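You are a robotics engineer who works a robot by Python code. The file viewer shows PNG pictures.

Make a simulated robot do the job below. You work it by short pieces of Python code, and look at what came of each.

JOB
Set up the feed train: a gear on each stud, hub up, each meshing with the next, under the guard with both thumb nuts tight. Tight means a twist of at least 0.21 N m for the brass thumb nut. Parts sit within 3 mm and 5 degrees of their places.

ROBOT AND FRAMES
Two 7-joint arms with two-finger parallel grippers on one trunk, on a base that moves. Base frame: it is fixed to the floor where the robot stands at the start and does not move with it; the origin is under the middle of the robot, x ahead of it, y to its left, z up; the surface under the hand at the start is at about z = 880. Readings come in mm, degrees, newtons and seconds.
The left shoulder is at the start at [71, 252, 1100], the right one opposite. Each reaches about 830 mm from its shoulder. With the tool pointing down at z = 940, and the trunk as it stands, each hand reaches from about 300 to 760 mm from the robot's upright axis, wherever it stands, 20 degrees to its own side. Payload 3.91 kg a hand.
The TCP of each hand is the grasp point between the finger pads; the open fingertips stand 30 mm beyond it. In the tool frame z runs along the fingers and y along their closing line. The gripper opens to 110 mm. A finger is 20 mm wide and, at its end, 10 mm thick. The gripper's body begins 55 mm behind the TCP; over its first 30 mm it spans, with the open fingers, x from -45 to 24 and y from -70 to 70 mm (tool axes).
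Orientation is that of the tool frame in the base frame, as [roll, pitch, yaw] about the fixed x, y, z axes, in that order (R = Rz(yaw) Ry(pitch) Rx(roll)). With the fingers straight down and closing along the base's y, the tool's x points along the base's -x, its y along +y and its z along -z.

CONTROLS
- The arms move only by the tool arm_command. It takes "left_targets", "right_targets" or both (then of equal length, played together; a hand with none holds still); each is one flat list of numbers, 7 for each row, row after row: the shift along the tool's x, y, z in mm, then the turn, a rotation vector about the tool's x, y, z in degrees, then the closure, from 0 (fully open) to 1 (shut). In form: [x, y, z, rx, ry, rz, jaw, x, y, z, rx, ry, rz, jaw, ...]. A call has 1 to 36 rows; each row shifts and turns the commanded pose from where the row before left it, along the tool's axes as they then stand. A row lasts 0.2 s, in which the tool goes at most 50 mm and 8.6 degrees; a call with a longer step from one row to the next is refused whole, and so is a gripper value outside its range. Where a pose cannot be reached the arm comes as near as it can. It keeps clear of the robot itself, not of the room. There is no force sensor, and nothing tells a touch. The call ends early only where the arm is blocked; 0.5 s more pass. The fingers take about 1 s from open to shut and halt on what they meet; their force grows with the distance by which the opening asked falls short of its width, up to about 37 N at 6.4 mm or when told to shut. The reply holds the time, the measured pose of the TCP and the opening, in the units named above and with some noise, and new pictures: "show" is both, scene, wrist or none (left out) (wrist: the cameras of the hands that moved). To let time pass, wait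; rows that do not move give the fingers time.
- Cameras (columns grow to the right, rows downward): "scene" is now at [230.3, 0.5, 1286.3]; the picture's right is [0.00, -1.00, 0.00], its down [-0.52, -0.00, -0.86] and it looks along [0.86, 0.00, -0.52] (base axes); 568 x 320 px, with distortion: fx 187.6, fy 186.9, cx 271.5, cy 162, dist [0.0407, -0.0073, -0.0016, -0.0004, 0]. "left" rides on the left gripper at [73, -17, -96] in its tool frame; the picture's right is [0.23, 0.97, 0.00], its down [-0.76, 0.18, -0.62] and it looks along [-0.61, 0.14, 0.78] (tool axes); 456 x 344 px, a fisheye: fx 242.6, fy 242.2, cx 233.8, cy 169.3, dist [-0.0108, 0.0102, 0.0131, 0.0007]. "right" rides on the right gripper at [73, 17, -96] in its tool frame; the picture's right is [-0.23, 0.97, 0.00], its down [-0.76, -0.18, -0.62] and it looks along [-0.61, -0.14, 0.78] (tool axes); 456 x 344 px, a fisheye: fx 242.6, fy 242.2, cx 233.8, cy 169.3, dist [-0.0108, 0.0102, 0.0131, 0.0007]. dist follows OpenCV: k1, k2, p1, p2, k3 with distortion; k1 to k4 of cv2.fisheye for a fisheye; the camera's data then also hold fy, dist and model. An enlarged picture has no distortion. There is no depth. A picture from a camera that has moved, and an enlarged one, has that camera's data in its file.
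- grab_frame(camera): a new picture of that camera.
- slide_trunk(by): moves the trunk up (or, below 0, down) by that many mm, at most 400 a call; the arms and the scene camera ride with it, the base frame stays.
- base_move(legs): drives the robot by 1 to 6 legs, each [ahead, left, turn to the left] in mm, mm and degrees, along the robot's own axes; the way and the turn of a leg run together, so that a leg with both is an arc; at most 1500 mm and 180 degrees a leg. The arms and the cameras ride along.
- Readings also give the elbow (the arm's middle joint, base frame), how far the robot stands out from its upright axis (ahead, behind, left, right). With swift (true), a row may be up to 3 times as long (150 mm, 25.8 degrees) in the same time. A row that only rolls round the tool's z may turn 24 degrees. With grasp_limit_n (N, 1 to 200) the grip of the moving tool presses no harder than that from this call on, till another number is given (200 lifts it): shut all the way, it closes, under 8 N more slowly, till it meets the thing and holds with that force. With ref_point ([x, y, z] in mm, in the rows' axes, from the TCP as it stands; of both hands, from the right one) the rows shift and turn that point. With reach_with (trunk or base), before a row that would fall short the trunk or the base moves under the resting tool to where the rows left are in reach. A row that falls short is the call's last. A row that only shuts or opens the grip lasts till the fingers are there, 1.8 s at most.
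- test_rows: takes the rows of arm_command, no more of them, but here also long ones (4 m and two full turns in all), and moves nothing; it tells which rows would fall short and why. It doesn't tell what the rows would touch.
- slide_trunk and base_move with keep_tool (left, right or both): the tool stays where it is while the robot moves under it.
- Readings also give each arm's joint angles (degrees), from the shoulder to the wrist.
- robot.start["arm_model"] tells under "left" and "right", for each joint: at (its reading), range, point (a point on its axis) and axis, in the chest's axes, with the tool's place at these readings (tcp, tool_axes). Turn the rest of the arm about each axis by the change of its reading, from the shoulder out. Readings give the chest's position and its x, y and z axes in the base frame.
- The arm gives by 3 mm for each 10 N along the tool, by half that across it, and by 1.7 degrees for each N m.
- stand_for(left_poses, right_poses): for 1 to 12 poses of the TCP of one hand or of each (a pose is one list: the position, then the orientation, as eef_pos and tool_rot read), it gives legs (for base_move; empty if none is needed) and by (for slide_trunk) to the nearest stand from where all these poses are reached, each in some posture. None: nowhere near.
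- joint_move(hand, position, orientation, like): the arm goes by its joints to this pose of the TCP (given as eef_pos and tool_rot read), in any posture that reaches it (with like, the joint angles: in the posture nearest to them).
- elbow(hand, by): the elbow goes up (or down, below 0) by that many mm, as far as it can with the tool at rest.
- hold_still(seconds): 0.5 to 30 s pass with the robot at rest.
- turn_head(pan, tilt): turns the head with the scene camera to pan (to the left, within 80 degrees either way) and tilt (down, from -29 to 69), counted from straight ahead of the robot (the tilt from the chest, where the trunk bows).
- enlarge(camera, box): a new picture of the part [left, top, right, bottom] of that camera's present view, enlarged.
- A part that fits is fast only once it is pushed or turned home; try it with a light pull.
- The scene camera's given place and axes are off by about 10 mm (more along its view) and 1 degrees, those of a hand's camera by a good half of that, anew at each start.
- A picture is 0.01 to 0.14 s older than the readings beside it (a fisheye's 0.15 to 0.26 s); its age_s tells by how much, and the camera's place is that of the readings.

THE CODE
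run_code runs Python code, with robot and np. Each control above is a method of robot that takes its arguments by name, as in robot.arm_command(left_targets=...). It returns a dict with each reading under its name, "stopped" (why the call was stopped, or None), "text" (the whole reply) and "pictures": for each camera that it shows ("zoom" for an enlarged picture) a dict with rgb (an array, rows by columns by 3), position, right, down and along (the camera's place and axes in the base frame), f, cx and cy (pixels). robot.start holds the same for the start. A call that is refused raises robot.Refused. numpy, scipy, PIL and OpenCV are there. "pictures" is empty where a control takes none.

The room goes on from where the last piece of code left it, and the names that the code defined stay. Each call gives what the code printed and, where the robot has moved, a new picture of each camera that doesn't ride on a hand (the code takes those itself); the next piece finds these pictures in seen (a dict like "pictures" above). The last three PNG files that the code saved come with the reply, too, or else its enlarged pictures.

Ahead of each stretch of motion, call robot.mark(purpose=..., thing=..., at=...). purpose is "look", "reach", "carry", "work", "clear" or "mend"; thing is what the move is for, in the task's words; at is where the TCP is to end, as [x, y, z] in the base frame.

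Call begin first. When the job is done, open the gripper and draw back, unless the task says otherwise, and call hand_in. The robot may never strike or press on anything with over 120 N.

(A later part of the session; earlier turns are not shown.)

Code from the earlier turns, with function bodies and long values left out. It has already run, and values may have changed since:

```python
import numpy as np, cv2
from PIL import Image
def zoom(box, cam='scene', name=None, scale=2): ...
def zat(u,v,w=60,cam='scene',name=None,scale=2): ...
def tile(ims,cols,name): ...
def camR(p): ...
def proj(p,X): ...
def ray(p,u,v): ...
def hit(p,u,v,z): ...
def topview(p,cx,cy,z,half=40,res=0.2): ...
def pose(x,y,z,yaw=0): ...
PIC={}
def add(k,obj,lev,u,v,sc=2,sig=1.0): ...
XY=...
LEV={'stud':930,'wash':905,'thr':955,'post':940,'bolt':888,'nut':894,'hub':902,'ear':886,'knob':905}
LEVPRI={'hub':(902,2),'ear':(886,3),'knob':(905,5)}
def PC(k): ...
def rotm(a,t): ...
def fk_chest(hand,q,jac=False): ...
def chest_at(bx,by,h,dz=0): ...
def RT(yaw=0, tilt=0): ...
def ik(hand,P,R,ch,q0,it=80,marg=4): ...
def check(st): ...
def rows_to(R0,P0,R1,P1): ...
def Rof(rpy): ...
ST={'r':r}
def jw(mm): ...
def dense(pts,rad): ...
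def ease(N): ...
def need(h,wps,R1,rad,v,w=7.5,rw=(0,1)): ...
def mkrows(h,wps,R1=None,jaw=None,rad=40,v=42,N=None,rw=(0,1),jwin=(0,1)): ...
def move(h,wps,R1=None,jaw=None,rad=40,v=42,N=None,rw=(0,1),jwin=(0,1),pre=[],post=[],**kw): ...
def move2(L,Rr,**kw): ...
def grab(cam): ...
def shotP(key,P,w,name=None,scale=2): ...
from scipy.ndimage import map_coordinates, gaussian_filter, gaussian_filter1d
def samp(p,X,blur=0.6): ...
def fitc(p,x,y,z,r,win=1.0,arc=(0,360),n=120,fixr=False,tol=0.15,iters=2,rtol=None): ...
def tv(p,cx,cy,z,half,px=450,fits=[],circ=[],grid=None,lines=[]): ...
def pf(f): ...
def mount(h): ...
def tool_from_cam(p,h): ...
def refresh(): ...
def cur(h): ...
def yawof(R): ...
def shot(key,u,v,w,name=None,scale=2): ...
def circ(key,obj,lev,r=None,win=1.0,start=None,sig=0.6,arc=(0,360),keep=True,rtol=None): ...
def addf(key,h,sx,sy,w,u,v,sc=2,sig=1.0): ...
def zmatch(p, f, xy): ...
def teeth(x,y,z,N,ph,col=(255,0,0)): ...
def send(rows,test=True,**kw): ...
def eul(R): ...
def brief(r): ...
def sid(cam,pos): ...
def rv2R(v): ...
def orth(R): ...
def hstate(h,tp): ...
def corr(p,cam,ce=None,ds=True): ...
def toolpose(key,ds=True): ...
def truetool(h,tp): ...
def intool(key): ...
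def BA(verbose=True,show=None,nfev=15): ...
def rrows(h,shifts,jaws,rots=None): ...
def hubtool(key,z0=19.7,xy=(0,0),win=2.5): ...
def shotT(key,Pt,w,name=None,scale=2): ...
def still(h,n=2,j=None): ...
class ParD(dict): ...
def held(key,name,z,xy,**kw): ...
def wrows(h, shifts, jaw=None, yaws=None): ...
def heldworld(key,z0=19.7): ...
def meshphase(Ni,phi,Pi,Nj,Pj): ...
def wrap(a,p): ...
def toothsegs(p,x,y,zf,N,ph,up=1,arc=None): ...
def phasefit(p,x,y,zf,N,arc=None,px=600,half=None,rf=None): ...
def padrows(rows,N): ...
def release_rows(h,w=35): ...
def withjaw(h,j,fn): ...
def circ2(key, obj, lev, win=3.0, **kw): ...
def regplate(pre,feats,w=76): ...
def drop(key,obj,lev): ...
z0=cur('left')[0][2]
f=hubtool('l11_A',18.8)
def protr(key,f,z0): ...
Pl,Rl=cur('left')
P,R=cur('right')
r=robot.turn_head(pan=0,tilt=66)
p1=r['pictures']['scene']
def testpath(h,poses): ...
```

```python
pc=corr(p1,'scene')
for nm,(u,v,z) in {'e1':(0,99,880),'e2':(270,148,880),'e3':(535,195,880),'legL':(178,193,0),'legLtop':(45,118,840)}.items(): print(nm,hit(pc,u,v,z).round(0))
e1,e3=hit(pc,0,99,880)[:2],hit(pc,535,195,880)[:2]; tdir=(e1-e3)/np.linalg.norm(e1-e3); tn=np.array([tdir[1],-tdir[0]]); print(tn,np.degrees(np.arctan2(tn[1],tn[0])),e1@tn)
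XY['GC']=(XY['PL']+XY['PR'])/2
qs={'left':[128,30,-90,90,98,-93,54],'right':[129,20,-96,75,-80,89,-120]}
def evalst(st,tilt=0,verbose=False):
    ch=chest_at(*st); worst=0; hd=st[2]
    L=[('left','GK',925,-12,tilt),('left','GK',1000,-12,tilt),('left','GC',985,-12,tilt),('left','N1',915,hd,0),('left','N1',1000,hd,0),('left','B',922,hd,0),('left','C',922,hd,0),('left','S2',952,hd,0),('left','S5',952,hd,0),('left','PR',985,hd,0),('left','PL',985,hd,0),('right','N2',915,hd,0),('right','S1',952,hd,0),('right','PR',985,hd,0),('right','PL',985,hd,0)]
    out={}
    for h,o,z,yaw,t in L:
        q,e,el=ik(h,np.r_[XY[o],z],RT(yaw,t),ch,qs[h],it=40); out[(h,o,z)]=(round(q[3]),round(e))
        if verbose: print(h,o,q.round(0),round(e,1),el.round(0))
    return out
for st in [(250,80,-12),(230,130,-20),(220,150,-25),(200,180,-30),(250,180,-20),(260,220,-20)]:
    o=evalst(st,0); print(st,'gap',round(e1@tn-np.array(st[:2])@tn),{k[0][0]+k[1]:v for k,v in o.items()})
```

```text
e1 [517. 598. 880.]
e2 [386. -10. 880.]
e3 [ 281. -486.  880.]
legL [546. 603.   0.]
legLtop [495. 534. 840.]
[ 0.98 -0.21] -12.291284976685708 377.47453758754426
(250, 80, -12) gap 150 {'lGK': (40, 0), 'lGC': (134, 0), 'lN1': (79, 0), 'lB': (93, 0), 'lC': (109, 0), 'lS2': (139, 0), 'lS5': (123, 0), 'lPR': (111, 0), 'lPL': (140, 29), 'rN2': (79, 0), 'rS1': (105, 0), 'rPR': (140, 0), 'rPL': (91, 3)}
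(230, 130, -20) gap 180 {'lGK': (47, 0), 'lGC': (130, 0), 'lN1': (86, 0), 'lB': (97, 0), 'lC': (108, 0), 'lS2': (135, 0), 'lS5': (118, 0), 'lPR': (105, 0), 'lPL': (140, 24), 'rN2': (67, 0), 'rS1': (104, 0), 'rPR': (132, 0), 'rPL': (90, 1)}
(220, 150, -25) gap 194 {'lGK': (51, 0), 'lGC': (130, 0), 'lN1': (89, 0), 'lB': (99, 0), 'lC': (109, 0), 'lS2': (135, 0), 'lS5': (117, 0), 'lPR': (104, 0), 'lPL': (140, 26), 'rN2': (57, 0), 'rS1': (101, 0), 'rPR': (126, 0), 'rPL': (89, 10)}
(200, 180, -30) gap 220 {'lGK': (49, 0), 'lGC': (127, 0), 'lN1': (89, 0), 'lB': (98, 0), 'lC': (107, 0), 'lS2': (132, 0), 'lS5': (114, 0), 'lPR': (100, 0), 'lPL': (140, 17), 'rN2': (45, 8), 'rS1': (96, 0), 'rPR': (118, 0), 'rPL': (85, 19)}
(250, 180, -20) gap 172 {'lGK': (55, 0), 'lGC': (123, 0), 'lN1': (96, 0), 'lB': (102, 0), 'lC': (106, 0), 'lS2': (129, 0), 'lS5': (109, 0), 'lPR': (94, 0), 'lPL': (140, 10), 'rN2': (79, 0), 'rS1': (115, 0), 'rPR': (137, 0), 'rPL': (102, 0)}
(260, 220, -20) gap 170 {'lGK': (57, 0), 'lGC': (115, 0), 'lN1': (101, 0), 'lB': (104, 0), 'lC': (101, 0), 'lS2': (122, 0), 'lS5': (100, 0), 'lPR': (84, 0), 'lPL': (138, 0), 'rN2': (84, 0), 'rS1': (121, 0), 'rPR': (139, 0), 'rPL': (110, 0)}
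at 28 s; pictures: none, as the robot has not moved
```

```python
def torobot(st,P,R):
    Rz=rotm([0,0,1],-st[2]); return Rz@(np.array(P,float)-[st[0],st[1],0]),Rz@R
def test2(h,poses,other=None):
    P,R=cur(h); rows=[]
    for P1,R1 in poses: rows.append(rows_to(R,P,R1,P1)+[0.6]); P,R=np.array(P1,float),R1
    a={h+'_targets':[float(x) for r_ in rows for x in r_]}
    if other is not None:
        o='left' if h=='right' else 'right'; P,R=cur(o)
        rr=[rows_to(R,P,other[1],other[0])+[0.6]]+[[0,0,0,0,0,0,.6]]*(len(rows)-1)
        a[o+'_targets']=[float(x) for r_ in rr for x in r_]
    return robot.test_rows(**a)['text']
parkR=([450,-380,1040],RT(0)); parkL=([450,380,1040],RT(0))
for st in [(230,130,-20),(215,140,-22),(235,90,-14)]:
    print('==',st,'gap',round(e1@tn-np.array(st[:2])@tn)); hd=st[2]
    T=lambda o,z,yaw:torobot(st,np.r_[XY[o],z],RT(yaw))
    print({o:T(o,0,0)[0][:2].round(0) for o in('PL','PR','GC','S1','S2','S5','GK','N1','N2')})
    print('gears L',test2('left',[T('C',1000,hd),T('C',922,hd),T('C',1000,hd),T('S2',1000,hd),T('S2',952,hd),T('S2',1000,hd),T('B',1000,hd),T('B',922,hd),T('B',1000,hd),T('S5',1000,hd),T('S5',952,hd)],parkR))
    print('guard',test2('left',[T('GK',1000,-12),T('GK',915,-12),T('GK',1020,-12),T('GC',1020,-12),T('GC',980,-12),T('GC',1020,-12),T('N1',1020,hd),T('N1',915,hd)],parkR))
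    print('S1',test2('right',[T('S1',1020,hd),T('S1',952,hd),T('S1',1020,hd),T('N2',1020,hd),T('N2',912,hd)],parkL))
    print('L PR',test2('left',[T('PR',1020,hd),T('PR',980,hd)]+[T('PR',980,hd+a) for a in(60,0,-60,-120,-180)],parkR))
    print('R PL',test2('right',[T('PL',1020,hd),T('PL',980,hd)]+[T('PL',980,hd+a) for a in(60,0,-60,-120,-180)],parkL))
    print('R PR',test2('right',[T('PR',1020,hd),T('PR',980,hd)]+[T('PR',980,hd+a) for a in(60,0,-60,-120,-180)],parkL))
    print('L PL',test2('left',[T('PL',1020,hd),T('PL',980,hd)]+[T('PL',980,hd+a) for a in(60,0,-60,-120,-180)],parkR))
```

```text
== (230, 130, -20) gap 180
{'PL': array([295., 185.]), 'PR': array([333., -93.]), 'GC': array([314.,  46.]), 'S1': array([291., 130.]), 'S2': array([319.,  86.]), 'S5': array([319., -37.]), 'GK': array([645., 445.]), 'N1': array([439., 591.]), 'N2': array([519.,  94.])}
gears L every row is in reach
guard every row is in reach
S1 right hand would fall short: row 1, 3 (row 1: the arm would meet the robot's body; short by 17.0 mm and 0.0 degrees; the last pose is in reach with the trunk moved by -200.0 mm; with reach_with the robot looks for a place from which the rows are in reach)
L PR every row is in reach
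R PL right hand would fall short: row 1, 2, 3, 4, 5, 6, 7 (row 1: the arm would meet the robot's body; short by 60.0 mm and 0.0 degrees; the last pose is in reach with the trunk moved by 100.0 mm; with reach_with the robot looks for a place from which the rows are in reach)
R PR every row is in reach
L PL left hand would fall short: row 2, 3, 4, 5, 6, 7 (row 2: joint 4 at its end (1 is at the shoulder); short by 31.0 mm and 0.0 degrees; the last pose is in reach with the trunk moved by -100.0 mm; with reach_with the robot looks for a place from which the rows are in reach)
== (215, 140, -22) gap 197
{'PL': array([306., 192.]), 'PR': array([354., -84.]), 'GC': array([330.,  54.]), 'S1': array([304., 136.]), 'S2': array([333.,  94.]), 'S5': array([338., -30.]), 'GK': array([647., 463.]), 'N1': array([436., 603.]), 'N2': array([533., 109.])}
gears L every row is in reach
guard every row is in reach
S1 every row is in reach
L PR every row is in reach
R PL right hand would fall short: row 1, 2, 3, 4, 5, 6, 7 (row 1: the arm would meet the robot's body; short by 65.0 mm and 0.0 degrees; no clear posture reaches the last pose from here; it does with the base 0.0 mm ahead and 100.0 to the left; it does with the tool turned by [15.0, 0.0, 0.0] degrees about the base axes; with reach_with the robot looks for a place from which the rows are in reach)
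R PR every row is in reach
L PL left hand would fall short: row 2, 3, 4, 5, 6, 7 (row 2: joint 4 at its end (1 is at the shoulder); short by 11.0 mm and 0.0 degrees; the last pose is in reach with the trunk moved by -50.0 mm; with reach_with the robot looks for a place from which the rows are in reach)
== (235, 90, -14) gap 167
{'PL': array([298., 191.]), 'PR': array([307., -89.]), 'GC': array([303.,  51.]), 'S1': array([288., 137.]), 'S2': array([312.,  90.]), 'S5': array([299., -33.]), 'GK': array([674., 412.]), 'N1': array([484., 580.]), 'N2': array([511.,  77.])}
gears L every row is in reach
guard every row is in reach
S1 right hand would fall short: row 1, 3 (row 1: the arm would meet the robot's body; short by 21.0 mm and 0.0 degrees; the last pose is in reach with the trunk moved by -50.0 mm; with reach_with the robot looks for a place from which the rows are in reach)
L PR every row is in reach
R PL right hand would fall short: row 1, 2, 3, 4, 5, 6, 7 (row 1: the arm would meet the robot's body; short by 65.0 mm and 0.0 degrees; no clear posture reaches the last pose from here; it does with the base 0.0 mm ahead and 100.0 to the left; it does with the tool turned by [15.0, 0.0, 0.0] degrees about the base axes; with reach_with the robot looks for a place from which the rows are in reach)
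R PR every row is in reach
L PL left hand would fall short: row 2, 3, 4, 5, 6, 7 (row 2: joint 4 at its end (1 is at the shoulder); short by 31.0 mm and 0.0 degrees; the last pose is in reach with the trunk moved by -50.0 mm; with reach_with the robot looks for a place from which the rows are in reach)
at 28 s; pictures: scene
```

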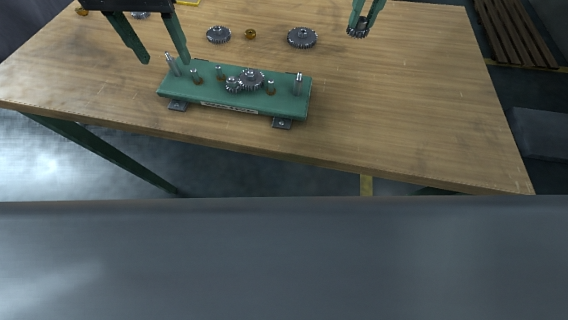

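```python
for st in [(227,182,-22),(215,190,-24),(235,200,-20),(220,210,-22)]:
    print('==',st,'gap',round(e1@tn-np.array(st[:2])@tn)); hd=st[2]
    T=lambda o,z,yaw:torobot(st,np.r_[XY[o],z],RT(yaw))
    print({o:T(o,0,0)[0][:2].round(0) for o in('PL','PR','GC','S2','S5','GK','N1','N2')})
    print('gears L',test2('left',[T('C',1000,hd),T('C',922,hd),T('C',1000,hd),T('S2',1000,hd),T('S2',952,hd),T('S2',1000,hd),T('B',1000,hd),T('B',922,hd),T('B',1000,hd),T('S5',1000,hd),T('S5',952,hd)],parkR)[:150])
    print('guard',test2('left',[T('GK',1000,-12),T('GK',915,-12),T('GK',1020,-12),T('GC',1020,-12),T('GC',980,-12),T('GC',1020,-12),T('N1',1020,hd),T('N1',915,hd)],parkR)[:150])
    print('N2',test2('right',[T('N2',1020,hd),T('N2',912,hd)],parkL)[:150])
    print('R PR',test2('right',[T('PR',1020,hd),T('PR',975,hd)]+[T('PR',975,hd+a) for a in(60,0,-60,-120,-180)],parkL)[:150])
    print('L PL',test2('left',[T('PL',1020,hd),T('PL',975,hd)]+[T('PL',975,hd+a) for a in(60,0,-60,-120,-180)],parkR)[:150])
    print({k[0][0]+k[1]:v for k,v in evalst(st).items()})
shotP('s12_E',[535,50,925],75); shotP('l12_E',[*XY['S3'],925],76); shotT('r12_F',[0,0,28],130)
circ2('l12_E','S3','stud',keep=False)
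```

```text
== (227, 182, -22) gap 194
{'PL': array([311., 148.]), 'PR': array([ 359., -128.]), 'GC': array([335.,  10.]), 'S2': array([338.,  50.]), 'S5': array([342., -73.]), 'GK': array([652., 420.]), 'N1': array([440., 559.]), 'N2': array([537.,  65.])}
gears L every row is in reach
guard every row is in reach
N2 every row is in reach
R PR every row is in reach
L PL every row is in reach
{'lGK': (47, 0), 'lGC': (122, 0), 'lN1': (92, 0), 'lB': (98, 0), 'lC': (103, 0), 'lS2': (128, 0), 'lS5': (108, 0), 'lPR': (94, 0), 'lPL': (140, 4), 'rN2': (68, 0), 'rS1': (109, 0), 'rPR': (131, 0), 'rPL': (96, 0)}
== (215, 190, -24) gap 208
{'PL': array([320., 157.]), 'PR': array([ 377., -118.]), 'GC': array([348.,  19.]), 'S2': array([350.,  60.]), 'S5': array([359., -63.]), 'GK': array([651., 440.]), 'N1': array([435., 572.]), 'N2': array([549.,  82.])}
gears L every row is in reach
guard every row is in reach
N2 every row is in reach
R PR every row is in reach
L PL every row is in reach
{'lGK': (44, 0), 'lGC': (121, 0), 'lN1': (91, 0), 'lB': (97, 0), 'lC': (102, 0), 'lS2': (127, 0), 'lS5': (107, 0), 'lPR': (93, 0), 'lPL': (140, 1), 'rN2': (61, 0), 'rS1': (106, 0), 'rPR': (127, 0), 'rPL': (93, 0)}
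== (235, 200, -20) gap 190
{'PL': array([314., 118.]), 'PR': array([ 353., -160.]), 'GC': array([334., -21.]), 'S2': array([338.,  19.]), 'S5': array([ 338., -105.]), 'GK': array([664., 377.]), 'N1': array([458., 524.]), 'N2': array([538.,  27.])}
gears L every row is in reach
guard every row is in reach
N2 every row is in reach
R PR every row is in reach
L PL every row is in reach
{'lGK': (46, 0), 'lGC': (117, 0), 'lN1': (94, 0), 'lB': (98, 0), 'lC': (100, 0), 'lS2': (124, 0), 'lS5': (103, 0), 'lPR': (88, 0), 'lPL': (138, 0), 'rN2': (75, 0), 'rS1': (114, 0), 'rPR': (134, 0), 'rPL': (102, 0)}
== (220, 210, -22) gap 207
{'PL': array([328., 125.]), 'PR': array([ 376., -151.]), 'GC': array([352., -13.]), 'S2': array([355.,  27.]), 'S5': array([359., -96.]), 'GK': array([669., 396.]), 'N1': array([457., 536.]), 'N2': array([554.,  42.])}
gears L every row is in reach
guard every row is in reach
N2 every row is in reach
R PR every row is in reach
L PL every row is in reach
{'lGK': (41, 0), 'lGC': (116, 0), 'lN1': (92, 0), 'lB': (96, 0), 'lC': (97, 0), 'lS2': (122, 0), 'lS5': (101, 0), 'lPR': (86, 0), 'lPL': (136, 0), 'rN2': (68, 0), 'rS1': (111, 0), 'rPR': (129, 0), 'rPL': (99, 0)}
l12_E S3 stud x 524.43 y 69.11 r 4.54 frac 0.97 d [ 0.41 -0.12]
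at 28 s; pictures: scene, 270_zoom.png, 272_zoom.png, 274_zoom.png
```

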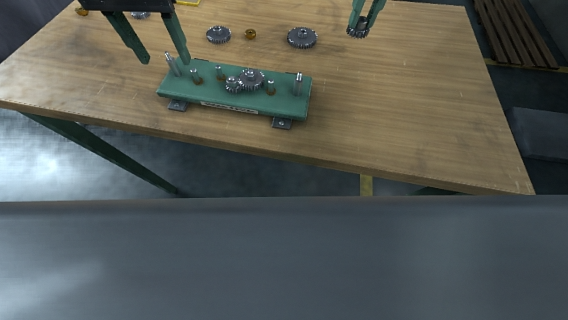

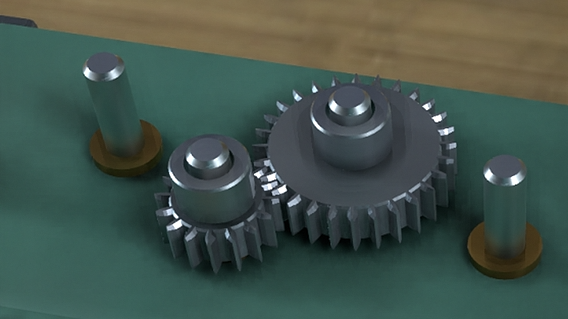

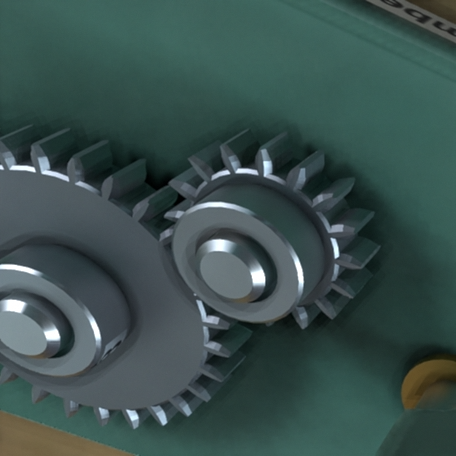

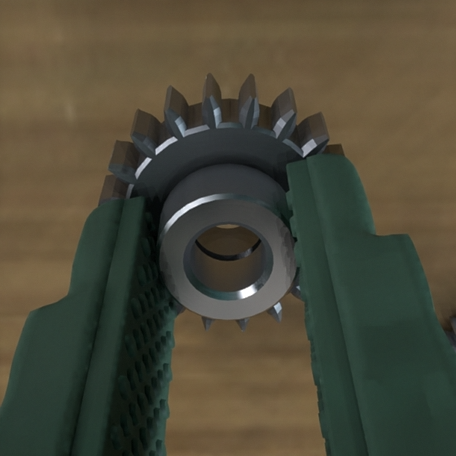

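```python
f=circ2('l12_E','S3','stud',keep=False)
phE,im1=phasefit(PC('l12_E'),f['x'],f['y'],LEV['wash']+12,16,arc=[(-110,110)])
H,f=heldworld('r12_F',19.2); phF,im2=phasefit(PC('r12_F'),H[0],H[1],H[2]-12,20,arc=[(-60,60)])
tile([im1,im2],2,'a.png')
phC=meshphase(16,phE,XY['S3'],32,XY['S2']); wantF=meshphase(32,phC,XY['S2'],20,XY['S1'])
y0=yawof(toolpose('r12_F')[1]); print(phC,wantF,wrap(wantF-phF,18)+y0)
```

```text
l12_E S3 stud x 524.43 y 69.11 r 4.54 frac 0.97 d [ 0.41 -0.12]
N 16 phase 13.00 contrast 1.06 10
r12_F hub in tool x 0.48 y 0.17 r 7.09 frac 0.98 by radius [ 0.53  0.18 19.11]
N 20 phase 12.85 contrast 1.71 7
7.156924428957467 13.003790011514354 0.31029780785968886
at 28 s; pictures: a.png
```

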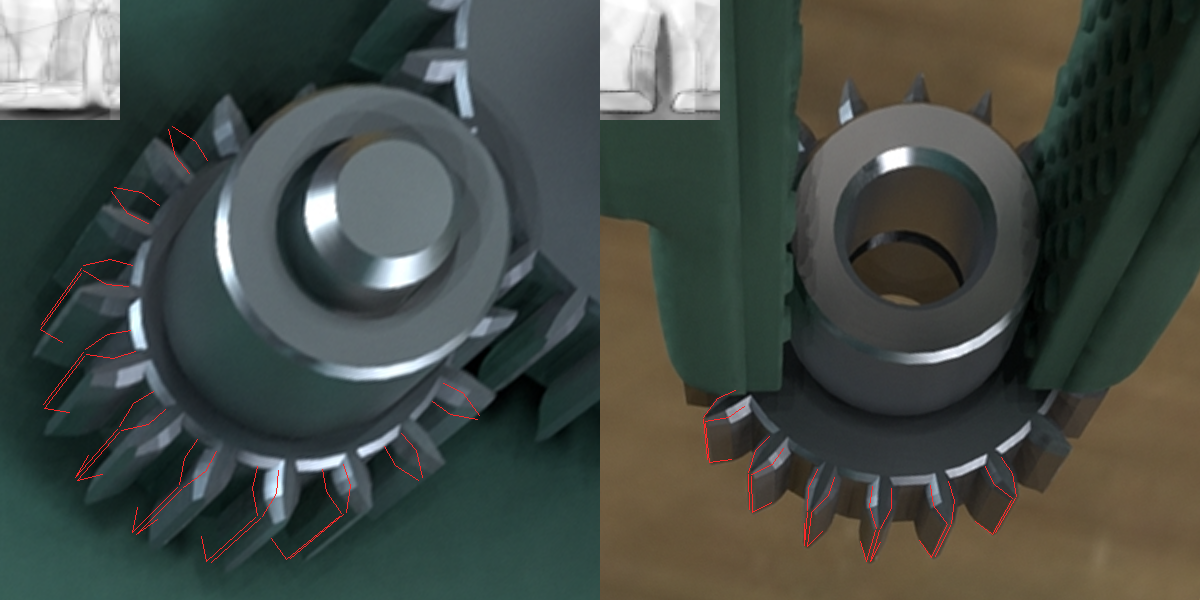

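```python
def phasefit(p,x,y,zf,N,arc=None,px=600,half=None):
    c=p['position']; vd=np.degrees(np.arctan2(c[1]-y,c[0]-x)); M=48; pit=360/N
    arc=arc or [(-180,180)]; rr=np.linspace(N-3.8,N+2.2,61); acc=[]
    for k in range(N):
        rel=wrap((k+0.5)*pit-vd,360)
        if not any(lo<=rel<=hi for lo,hi in arc): continue
        a=np.radians((k+np.arange(M)/M)*pit)
        X=np.dstack([x+rr[:,None]*np.cos(a),y+rr[:,None]*np.sin(a),np.full((61,M),zf)])
        I=np.log(samp(p,X,0.5)+15)
        if np.isnan(I).any(): continue
        ref=np.median(I[4:9].reshape(-1,3),0)
        acc.append(np.minimum(np.linalg.norm(I-ref,axis=2),1.0))
    D=np.mean(acc,0); prof=D[(rr>N-2.65)&(rr<N-2.05)].mean(0)
    sm=gaussian_filter1d(prof,3,mode='wrap'); i=int(np.argmin(sm)); a,b,c_=sm[i-1],sm[i],sm[(i+1)%M]
    ph=((i+0.5*(a-c_)/(a-2*b+c_))*pit/M)%pit
    im=tv(p,x,y,zf,half or N+9,px,lines=[(tuple(a),tuple(b),(255,40,40)) for a,b in toothsegs(p,x,y,zf,N,ph,1,arc)])
    ins=cv2.resize(np.roll(np.uint8(D*255),M//2-i,1)[::-1],(120,120)); im[:120,:120]=ins[...,None]
    print('N',N,'phase %.2f'%ph,'contrast %.2f'%(np.median(sm)/sm.min()),len(acc)); return ph,im
f=circ2('l12_E','S3','stud',keep=False)
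phE,im1=phasefit(PC('l12_E'),f['x'],f['y'],LEV['wash']+12,16,arc=[(-90,90)])
phF,im2=phasefit(PC('r12_F'),H[0],H[1],H[2]-12,20,arc=[(-60,60)])
f=circ2('s12_E','S4','stud',keep=False)
phA,im3=phasefit(PC('s12_E'),f['x'],f['y'],LEV['wash']+12,28,arc=[(-50,120)])
tile([im1,im2,im3],3,'a.png')
phC=meshphase(16,phE,XY['S3'],32,XY['S2']); wantF=meshphase(32,phC,XY['S2'],20,XY['S1'])
y0=yawof(toolpose('r12_F')[1]); yawF=wrap(wantF-phF,18)+y0; print(phC,wantF,yawF,meshphase(16,phE,XY['S3'],28,XY['S4']))
```

```text
l12_E S3 stud x 524.43 y 69.11 r 4.54 frac 0.97 d [ 0.41 -0.12]
N 16 phase 19.36 contrast 1.71 8
N 20 phase 12.88 contrast 2.91 7
s12_E S4 stud x 544.70 y 30.17 r 4.46 frac 0.87 d [ 0.1  -0.14]
N 28 phase 0.66 contrast 2.28 13
3.9760659239429685 0.09316361953756314 5.376200776988638 0.5999938463423504
at 28 s; pictures: a.png
```

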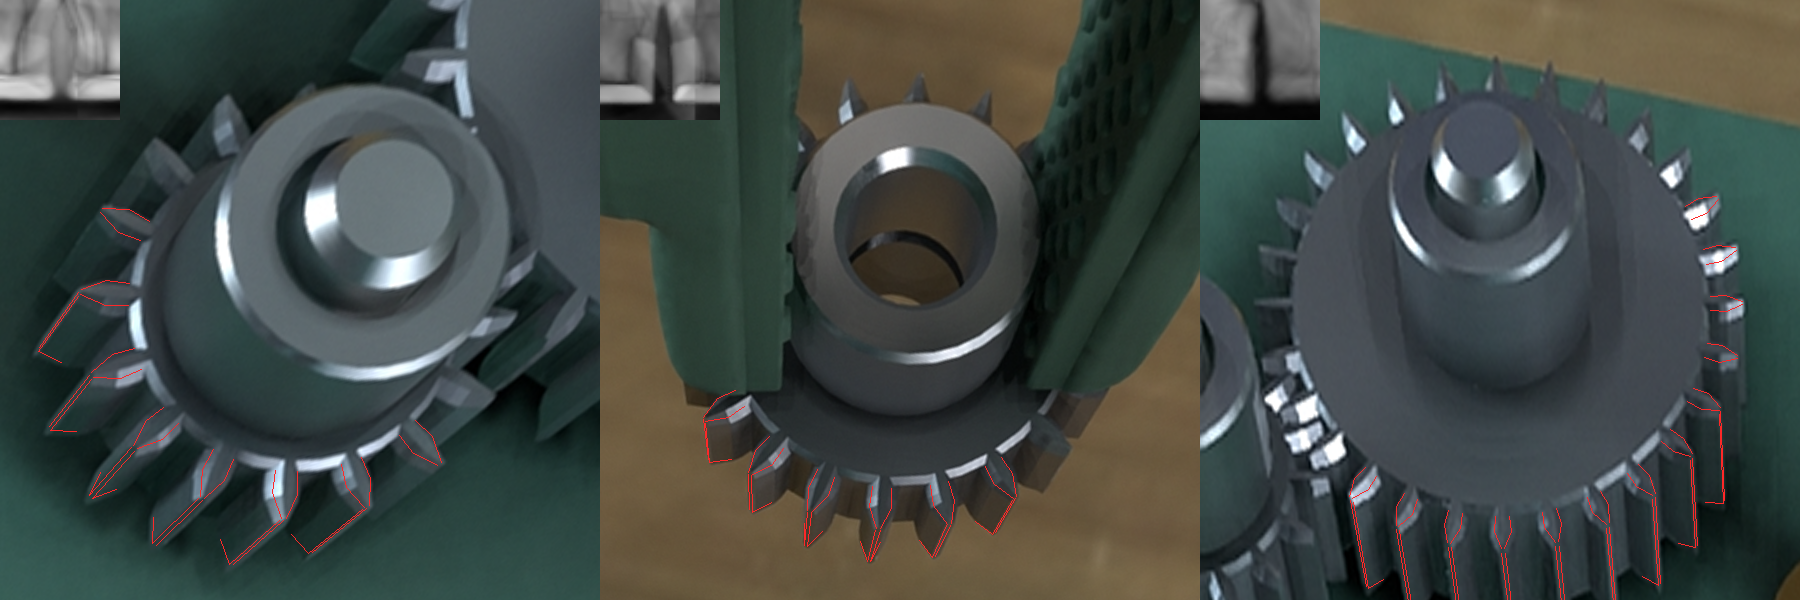

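```python
P,R=cur('right'); tgt=np.r_[XY['S1']+[0.5,0],LEV['stud']+19.2+24+7]
rr_=mkrows('right',[[tgt[0]+3,tgt[1]-20,1025],tgt],R1=RT(yawF),rad=50)
rl_=mkrows('left',[[520,390,1025]],R1=RT(0))
N=max(len(rr_),len(rl_))+2; print(len(rr_),len(rl_))
robot.mark(purpose='carry',thing='20-tooth gear to the first stud',at=list(tgt))
r=send({'left':padrows(rl_,N),'right':padrows(rr_,N)})
if r:
    pr=grab('right'); Image.fromarray(cv2.resize(pr['rgb'],None,fx=2,fy=2)).save('a.png')
    shotT('r13_F',[0,0,30],130,'b.png')
```

```text
11 8
TEST: right hand would fall short: row 9, 10, 11 (row 9: the arm would meet the robot's body; short by 36.0 mm and 1.0 degrees; no clear posture reaches the last pose from here; it does with the base 0.0 mm ahead and 100.0 to the left; it does with the tool turned by [30.0, 3.0, 0.0] degrees about the base axes; with reach_with the robot looks for a place from which the rows are in reach)
at 28 s; pictures: scene
```

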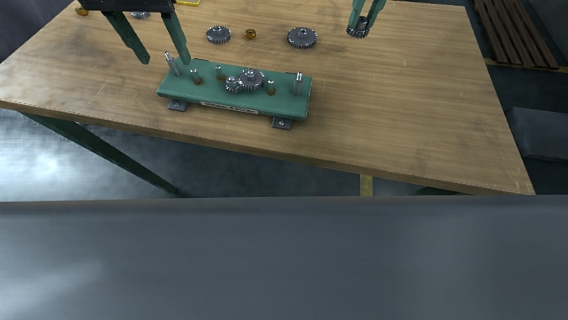

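```python
st=(228,205,-21); hd=st[2]
T=lambda o,z,yaw:torobot(st,np.r_[XY[o],z],RT(yaw))
t=test2('right',[T('S1',1020,-12.6),T('S1',952,-12.6),T('S1',1020,-12.6),T('N2',1020,hd),T('N2',912,hd)],parkL); print(t)
assert 'every row' in t
th=np.radians(st[2]); v=(rotm([0,0,1],-st[2]/2)@[st[0],st[1],0])/(np.sin(th/2)/(th/2)); print(v)
robot.mark(purpose='reach',thing='32-tooth gear and the other far parts',at=[757,185,1024])
r=robot.base_move(legs=[[float(v[0]),float(v[1]),st[2]]]); ST['r']=r; refresh(); print(r['text']); brief(r)
p2=r['pictures']['scene']
Image.fromarray(cv2.resize(p2['rgb'],None,fx=2,fy=2,interpolation=cv2.INTER_CUBIC)).save('a.png')
pl=grab('left'); pr=grab('right')
tile([cv2.resize(pl['rgb'],None,fx=2,fy=2),cv2.resize(pr['rgb'],None,fx=2,fy=2)],2,'b.png')
```

```text
every row is in reach
[187.87 244.48   0.  ]
time: 31.1
left_eef_pos: [755.7, 179.0, 1020.8]
left_tool_rot: [179.7, -0.3, 158.7]
left_width: 59.4
left_joint angles: [133.7, 37.6, -89.2, 101.1, 103.0, -97.3, 64.3]
left_elbow: [708.0, 479.2, 1169.8]
right_eef_pos: [716.4, -192.5, 1024.1]
right_tool_rot: [-179.9, -0.2, 159.0]
right_width: 21.7
right_joint angles: [134.9, 29.3, -94.8, 75.1, -77.9, 96.1, -134.3]
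right_elbow: [427.6, -288.9, 1171.9]
trunk travel left (down, up): [-364.0, 150.0]
robot x, y, heading: [224.8, 202.6, -21.3]
stands out: [652.0, 302.0, 496.0, 459.0]
chest position: [278.0, 182.6, 1109.6]
chest axes: [[0.8088, -0.3145, -0.497], [0.3623, 0.932, -0.0001], [0.4633, -0.18, 0.8677]]
head pan, tilt: [0.1, 66.0]
left cam-tcp [ 756.06  179.49 1022.74] [  0.15   0.48 -21.12] | read [755.7, 179.0, 1020.8] w 59.4 q [133.7, 37.6, -89.2, 101.1, 103.0, -97.3, 64.3]
right cam-tcp [ 718.36 -192.68 1024.56] [ -0.02   0.19 -21.13] | read [716.4, -192.5, 1024.1] w 21.7 q [134.9, 29.3, -94.8, 75.1, -77.9, 96.1, -134.3]
t 31.1 stopped None {} chest [278.0, 182.6, 1109.6]
at 31 s; pictures: scene, a.png, b.png
```

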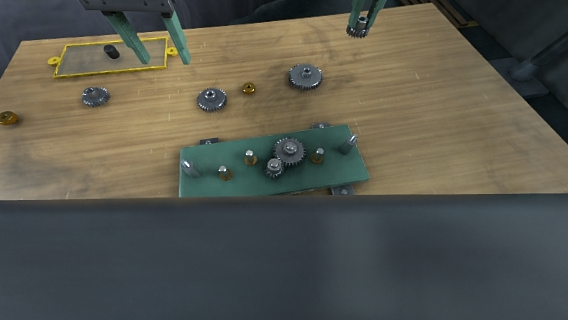

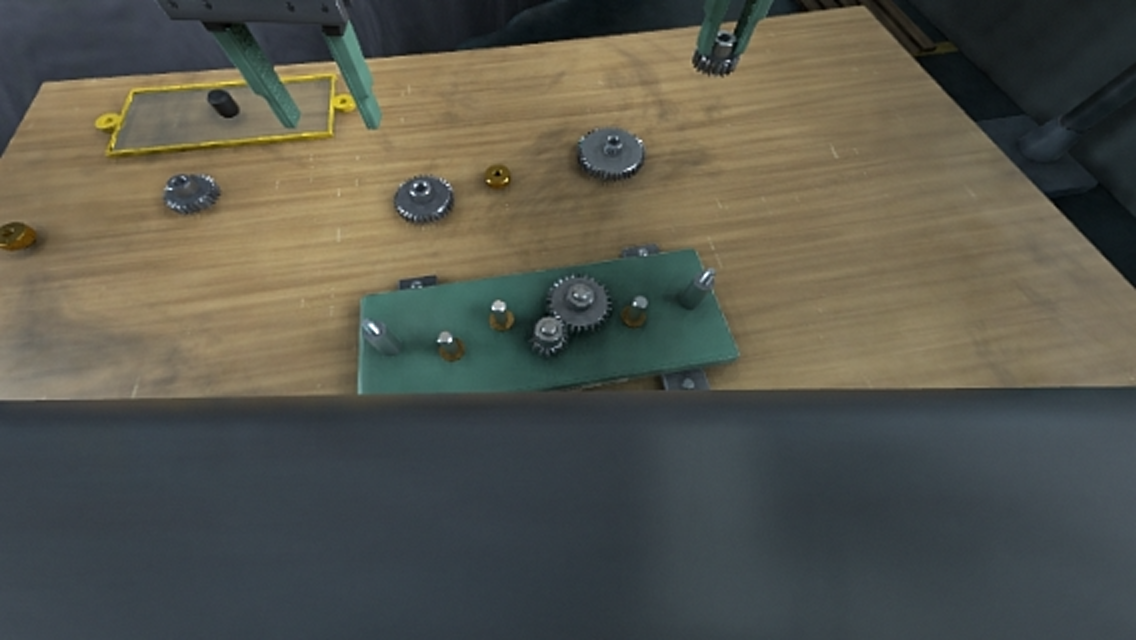

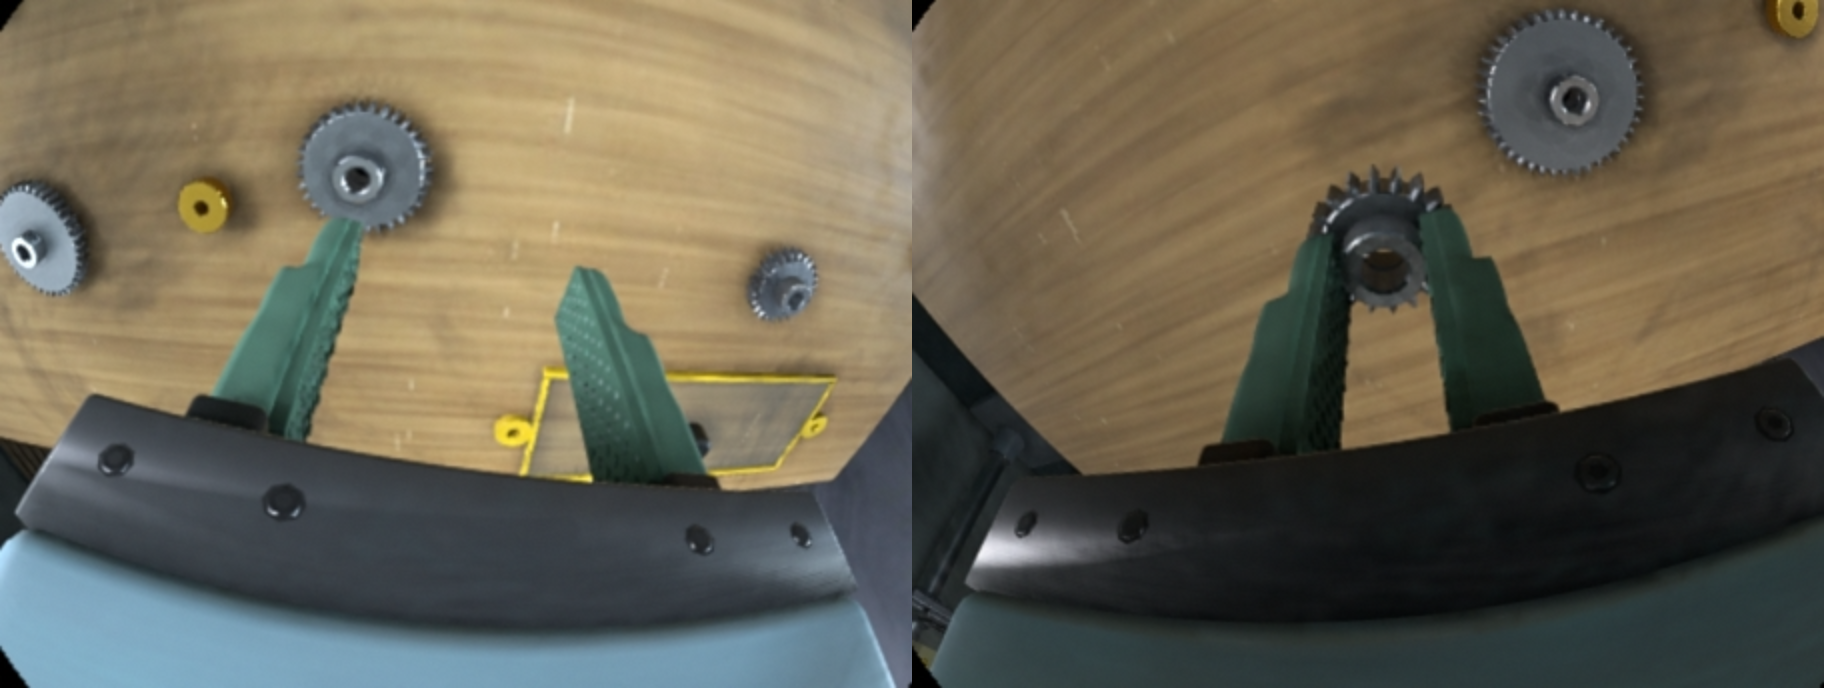

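```python
F=regplate('s14',{'S1':['stud','wash'],'S2':['stud'],'S4':['stud'],'S5':['stud','wash'],'PL':['thr'],'PR':['thr'],'C':['hub'],'D':['hub'],'B':['hub'],'N2':['nut'],'N1':['nut']},w=55)
F+=regplate('l14',{'C':['hub'],'N2':['nut'],'B':['hub'],'D':['hub']},w=76)
F+=regplate('r14',{'D':['hub']},w=76)
tile([f['im'] for f in F],8,'a.png')
shotP('s14_GL',[*XY['GL'],886],45);shotP('s14_GR',[*XY['GR'],886],45);shotP('s14_GK',[*XY['GK'],897],45)
shotP('l14_GL',[*XY['GL'],886],50);shotP('l14_GR',[*XY['GR'],886],50)
tile([PIC[k]['rgb'] for k in('s14_GL','s14_GR','s14_GK','s14_N1','s14_N2','s14_PL')],3,'b.png'); tile([PIC[k]['rgb'] for k in('l14_GL','l14_GR','l14_N2')],3,'c.png')
```

```text
s14_S1 S1 stud x 547.16 y 152.70 r 4.53 frac 0.99 d [-0.55 -0.07]
s14_S1 S1 wash x 547.15 y 152.78 r 11.07 frac 0.84 d [-0.55  0.  ]
s14_S2 S2 stud x 558.70 y 101.79 r 4.53 frac 0.99 d [-0.61 -0.17]
s14_S4 S4 stud x 543.92 y 30.06 r 4.52 frac 1.00 d [-0.68 -0.26]
s14_S5 S5 stud x 516.09 y -14.07 r 4.51 frac 0.97 d [-0.83 -0.24]
s14_S5 S5 wash x 516.14 y -13.99 r 11.08 frac 0.84 d [-0.78 -0.17]
s14_PL PL thr x 570.38 y 203.17 r 2.95 frac 1.00 d [-0.3   0.17]
s14_PR PR thr x 510.84 y -71.32 r 2.97 frac 0.99 d [-0.87 -0.34]
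s14_C C hub x 752.60 y 131.55 r 7.16 frac 0.71 d [-0.04  0.09]
s14_D D hub x 738.74 y -104.27 r 7.13 frac 0.84 d [-0.36 -0.27]
s14_B B hub x 853.27 y 374.68 r 7.23 frac 0.97 d [0.44 0.81]
s14_N2 N2 nut x 749.95 y 41.49 r 14.31 frac 0.78 d [0.17 0.18]
s14_N1 N1 nut x 846.98 y 538.38 r 14.41 frac 0.70 d [2.1  2.87]
l14_C C hub x 751.02 y 131.36 r 7.17 frac 1.00 d [-1.63 -0.09]
l14_N2 N2 nut x 749.16 y 41.49 r 14.43 frac 0.94 d [-0.62  0.18]
l14_B B hub x 850.46 y 373.73 r 7.19 frac 0.87 d [-2.37 -0.15]
l14_D D hub x 737.76 y -104.44 r 6.91 frac 1.00 d [-1.34 -0.43]
r14_D D hub x 739.79 y -103.69 r 7.13 frac 1.00 d [0.69 0.31]
at 31 s; pictures: a.png, b.png, c.png
```

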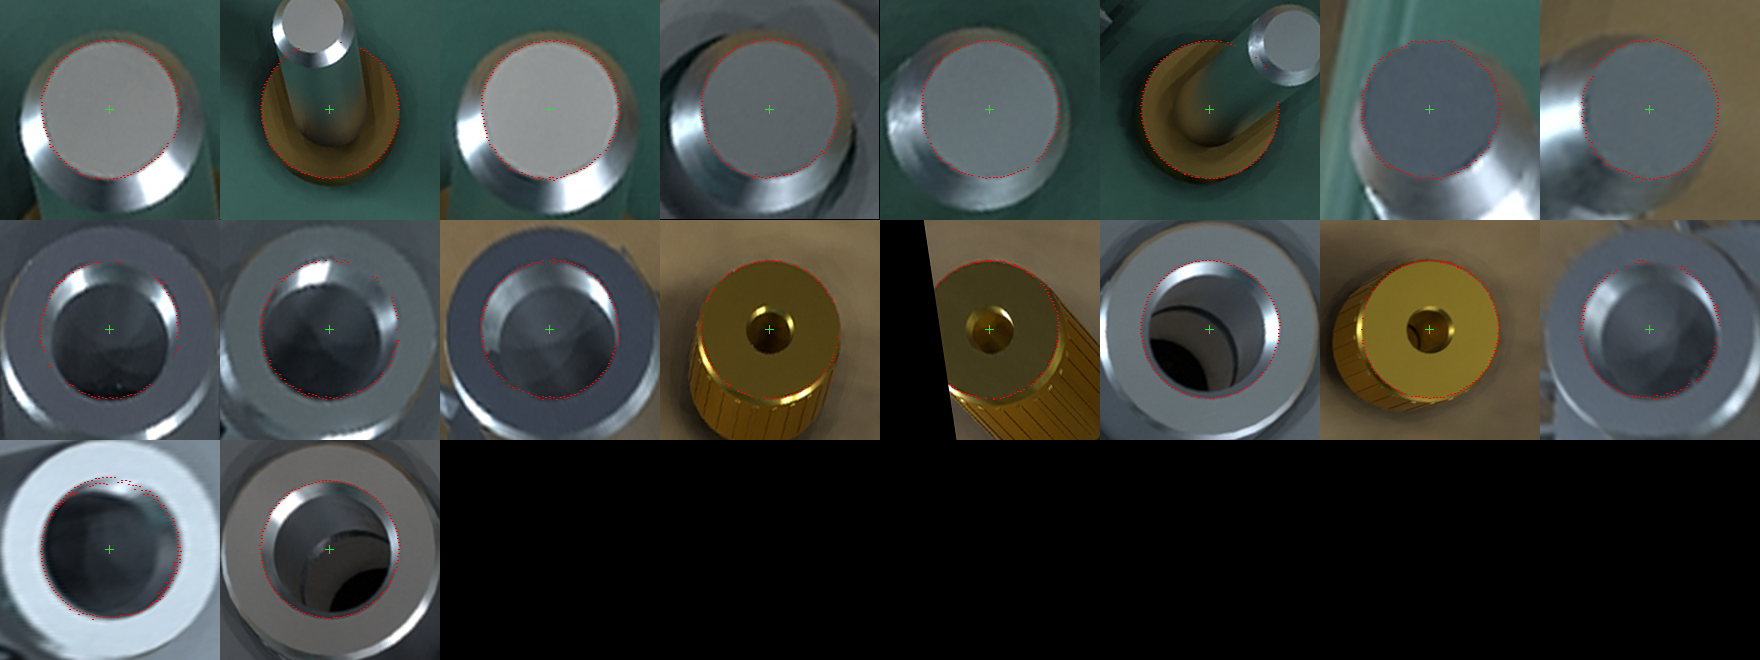

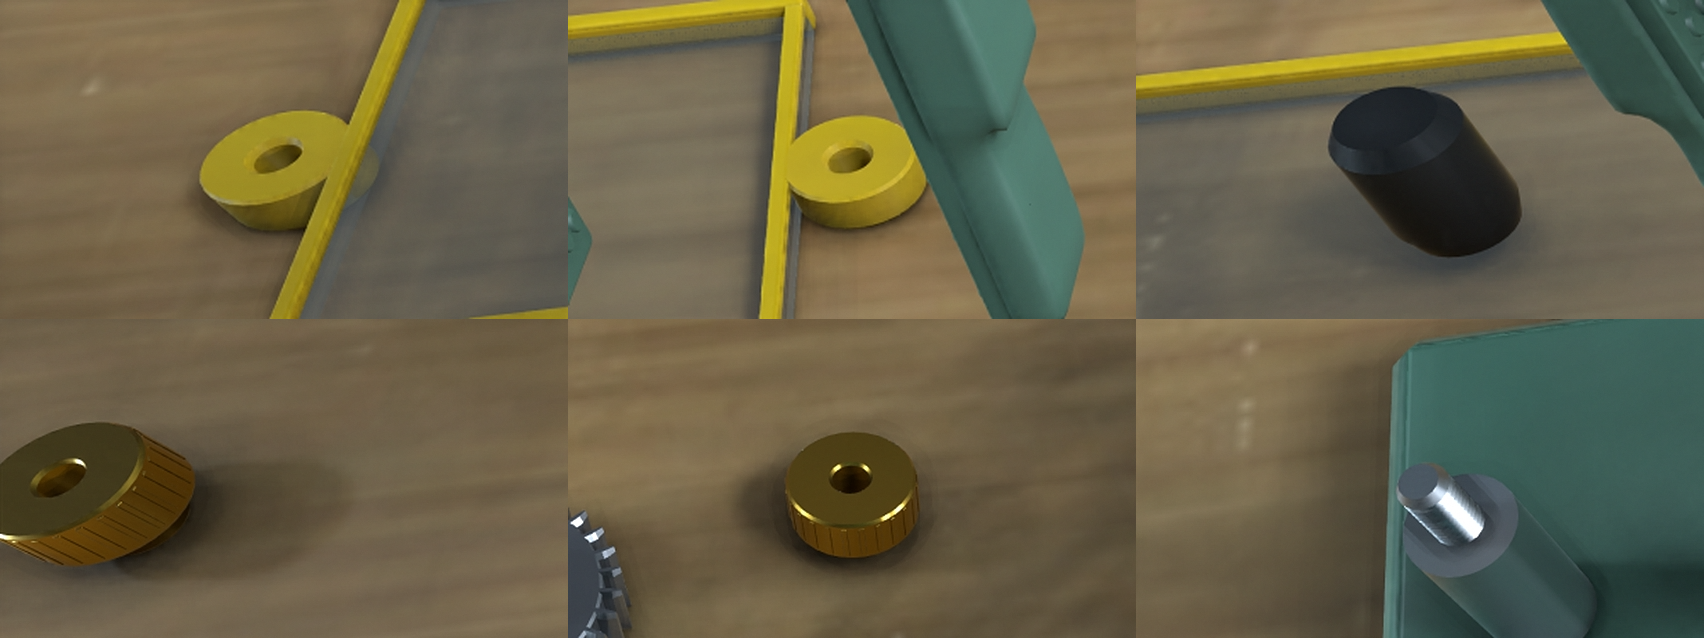

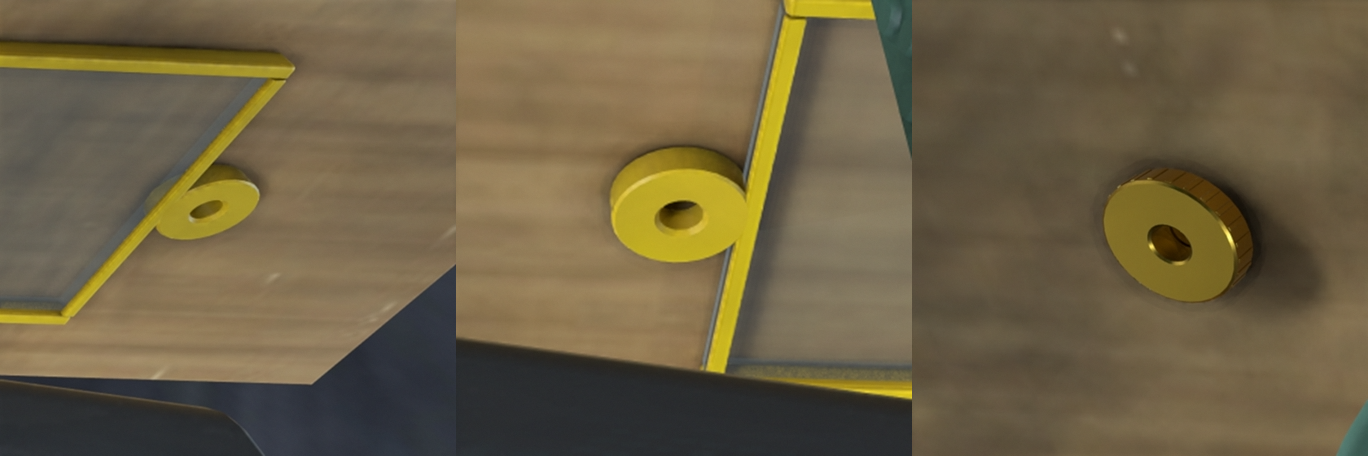

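```python
add('s14_GL','GL','ear',278,156,sc=1,sig=1.5); add('s14_GR','GR','ear',850-568,157,sc=1,sig=1.5); add('s14_GK','GK','knob',1388-1136,119,sc=1,sig=2)
add('l14_GL','GL','ear',205,210,sc=1,sig=1.5); add('l14_GR','GR','ear',680-456,217,sc=1,sig=1.5)
drop('l14_D','D','hub'); XY.pop('GC'); LEVPRI['ear']=(887,6); LEVPRI['knob']=(910,15)
BA(); XYGC=(XY['PL']+XY['PR'])/2
print(np.linalg.norm(XY['GL']-XY['GR']),np.linalg.norm(XY['PL']-XY['PR']),(XY['GL']+XY['GR'])/2-XY['GK'])
f=circ2('l14_C','C','hub',keep=False); phC0,im=phasefit(PC('l14_C'),f['x'],f['y'],LEV['hub']-12,32,arc=[(-120,120)])
print(phC0,phC)
Image.fromarray(im).save('a.png')
```

```text
it 3 rms 0.37 0.54 0.79 big [(('s1_rf', 'E', 'hub'), array([2.6, 0.1]))] [(('l1_A', 'A1', 'hub'), np.float64(-2.2)), (('l1_A', 'A1', 'face28'), np.float64(-2.2))] [(('s1_A', 'left', 1, 1), array([-2.8, -0.3]))] [ 0.6 -0.1 -0.1 -0.7 -0.3  0.8  0.  -0.   0.  -0. ]
S1 [547.41 152.65]±0.4; S2 [559.01 101.93]±0.4; S3 [523.79  69.24]±0.4; S4 [544.36  30.37]±0.4; S5 [516.71 -13.7 ]±0.4; PL [570.43 202.91]±0.5; PR [511.56 -70.85]±0.4; bL [493.63 199.19]±0.8; bR [443.89 -35.75]±1.3; GL [1011.97  462.59]±2.0; GR [955.04 187.88]±1.5; GK [981.82 324.58]±13.8; A [600.24 449.62]±0.9; B [851.6  373.43]±0.9; C [752.16 131.57]±0.5; D [ 739.01 -103.82]±0.4; E [ 683.78 -213.46]±0.4; F [ 598.3  -190.97]±0.4; N1 [845.53 536.5 ]±1.4; N2 [750.43  41.56]±0.6; A0 [558.28 358.12]±0.8; A1 [582.84 409.8 ]±0.7; E6 [523.8   70.49]±0.5; A9 [544.59  30.71]±0.5; A9f [544.21  30.62]±0.5
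stud 938.27±0.6; wash 910.16±0.6; thr 960.30±0.6; post 944.27±0.6; bolt 891.26±1.0; nut 894.74±0.7; hub 903.88±0.6; ear 886.25±1.1; knob 908.32±7.5; face28 891.79±0.7; E6 967.57±0.8; A9 969.46±0.8; A9f 957.47±0.8
fa 9.66; fd 0.91; r_hub 7.10; r_stud 4.50; r_wash 11.05; r_post 9.01; r_thr 2.98; r_nut 14.36; r_bolt 5.00; r_ear 14.00; r_knob 10.00; fz 29.86; r_face28 25.57; r_E6 7.10; r_A9 7.10; r_A9f 25.57
scene [10.12  5.41  6.62  1.14  0.44  0.66] [0.75 0.79 0.77 0.09 0.08 0.07]
left [-0.21 -0.65  7.13  0.08  0.46  0.18] [0.26 0.4  0.61 0.11 0.09 0.08]
right [-1.14  4.18 12.25  0.31 -0.09  0.18] [0.24 0.42 0.59 0.12 0.1  0.09]
state offs rms [0.56 0.26 0.56 0.04 0.03 0.02]
280.547583282461 280.01699386097965 [1.68 0.66]
l14_C C hub x 752.14 y 131.58 r 7.15 frac 0.98 d [-0.02  0.01]
N 32 phase 2.24 contrast 4.33 17
2.240487032419254 3.9760659239429685
at 31 s; pictures: a.png
```

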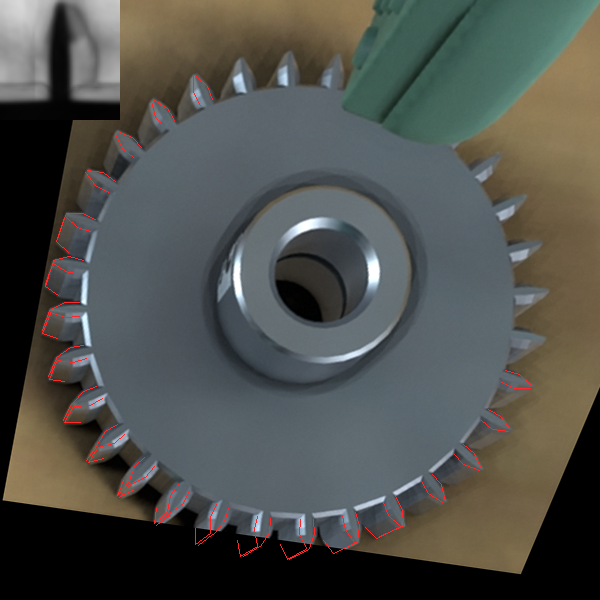

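```python
robot.mark(purpose='reach',thing='32-tooth gear',at=[*XY['C'],923.5])
P,R=cur('left'); dP=toolpose('l14_C')[0]-P; print(dP)
r=move('left',[np.r_[XY['C'],975]-dP,np.r_[XY['C'],944]-dP],R1=RT(-21),rad=40,v=30,post=still('left'))
shotT('l15_C',[0,0,45],150,'a.png'); f=hubtool('l15_C',40,win=3)
```

```text
[ 1.1   0.02 -0.26]
left cam-tcp [752.95 130.96 943.99] [  0.22  -0.02 -21.29] | read [752.1, 132.1, 943.3] w 59.4 q [127.6, 30.7, -93.8, 98.7, 96.4, -89.3, 67.7]
right cam-tcp [ 719.31 -192.91 1023.9 ] [ -0.03   0.08 -21.27] | read [717.8, -192.1, 1026.3] w 21.7 q [135.4, 29.3, -94.6, 75.1, -77.8, 96.4, -134.3]
t 32.6 stopped None {"left joints allow a turn about the tool's z of": [240.0, -100.0]} chest [278.5, 182.8, 1107.4]
l15_C hub in tool x 0.01 y -0.76 r 7.24 frac 0.75 by radius [ 1.39 -1.07 37.4 ]
at 33 s; pictures: scene, a.png
```

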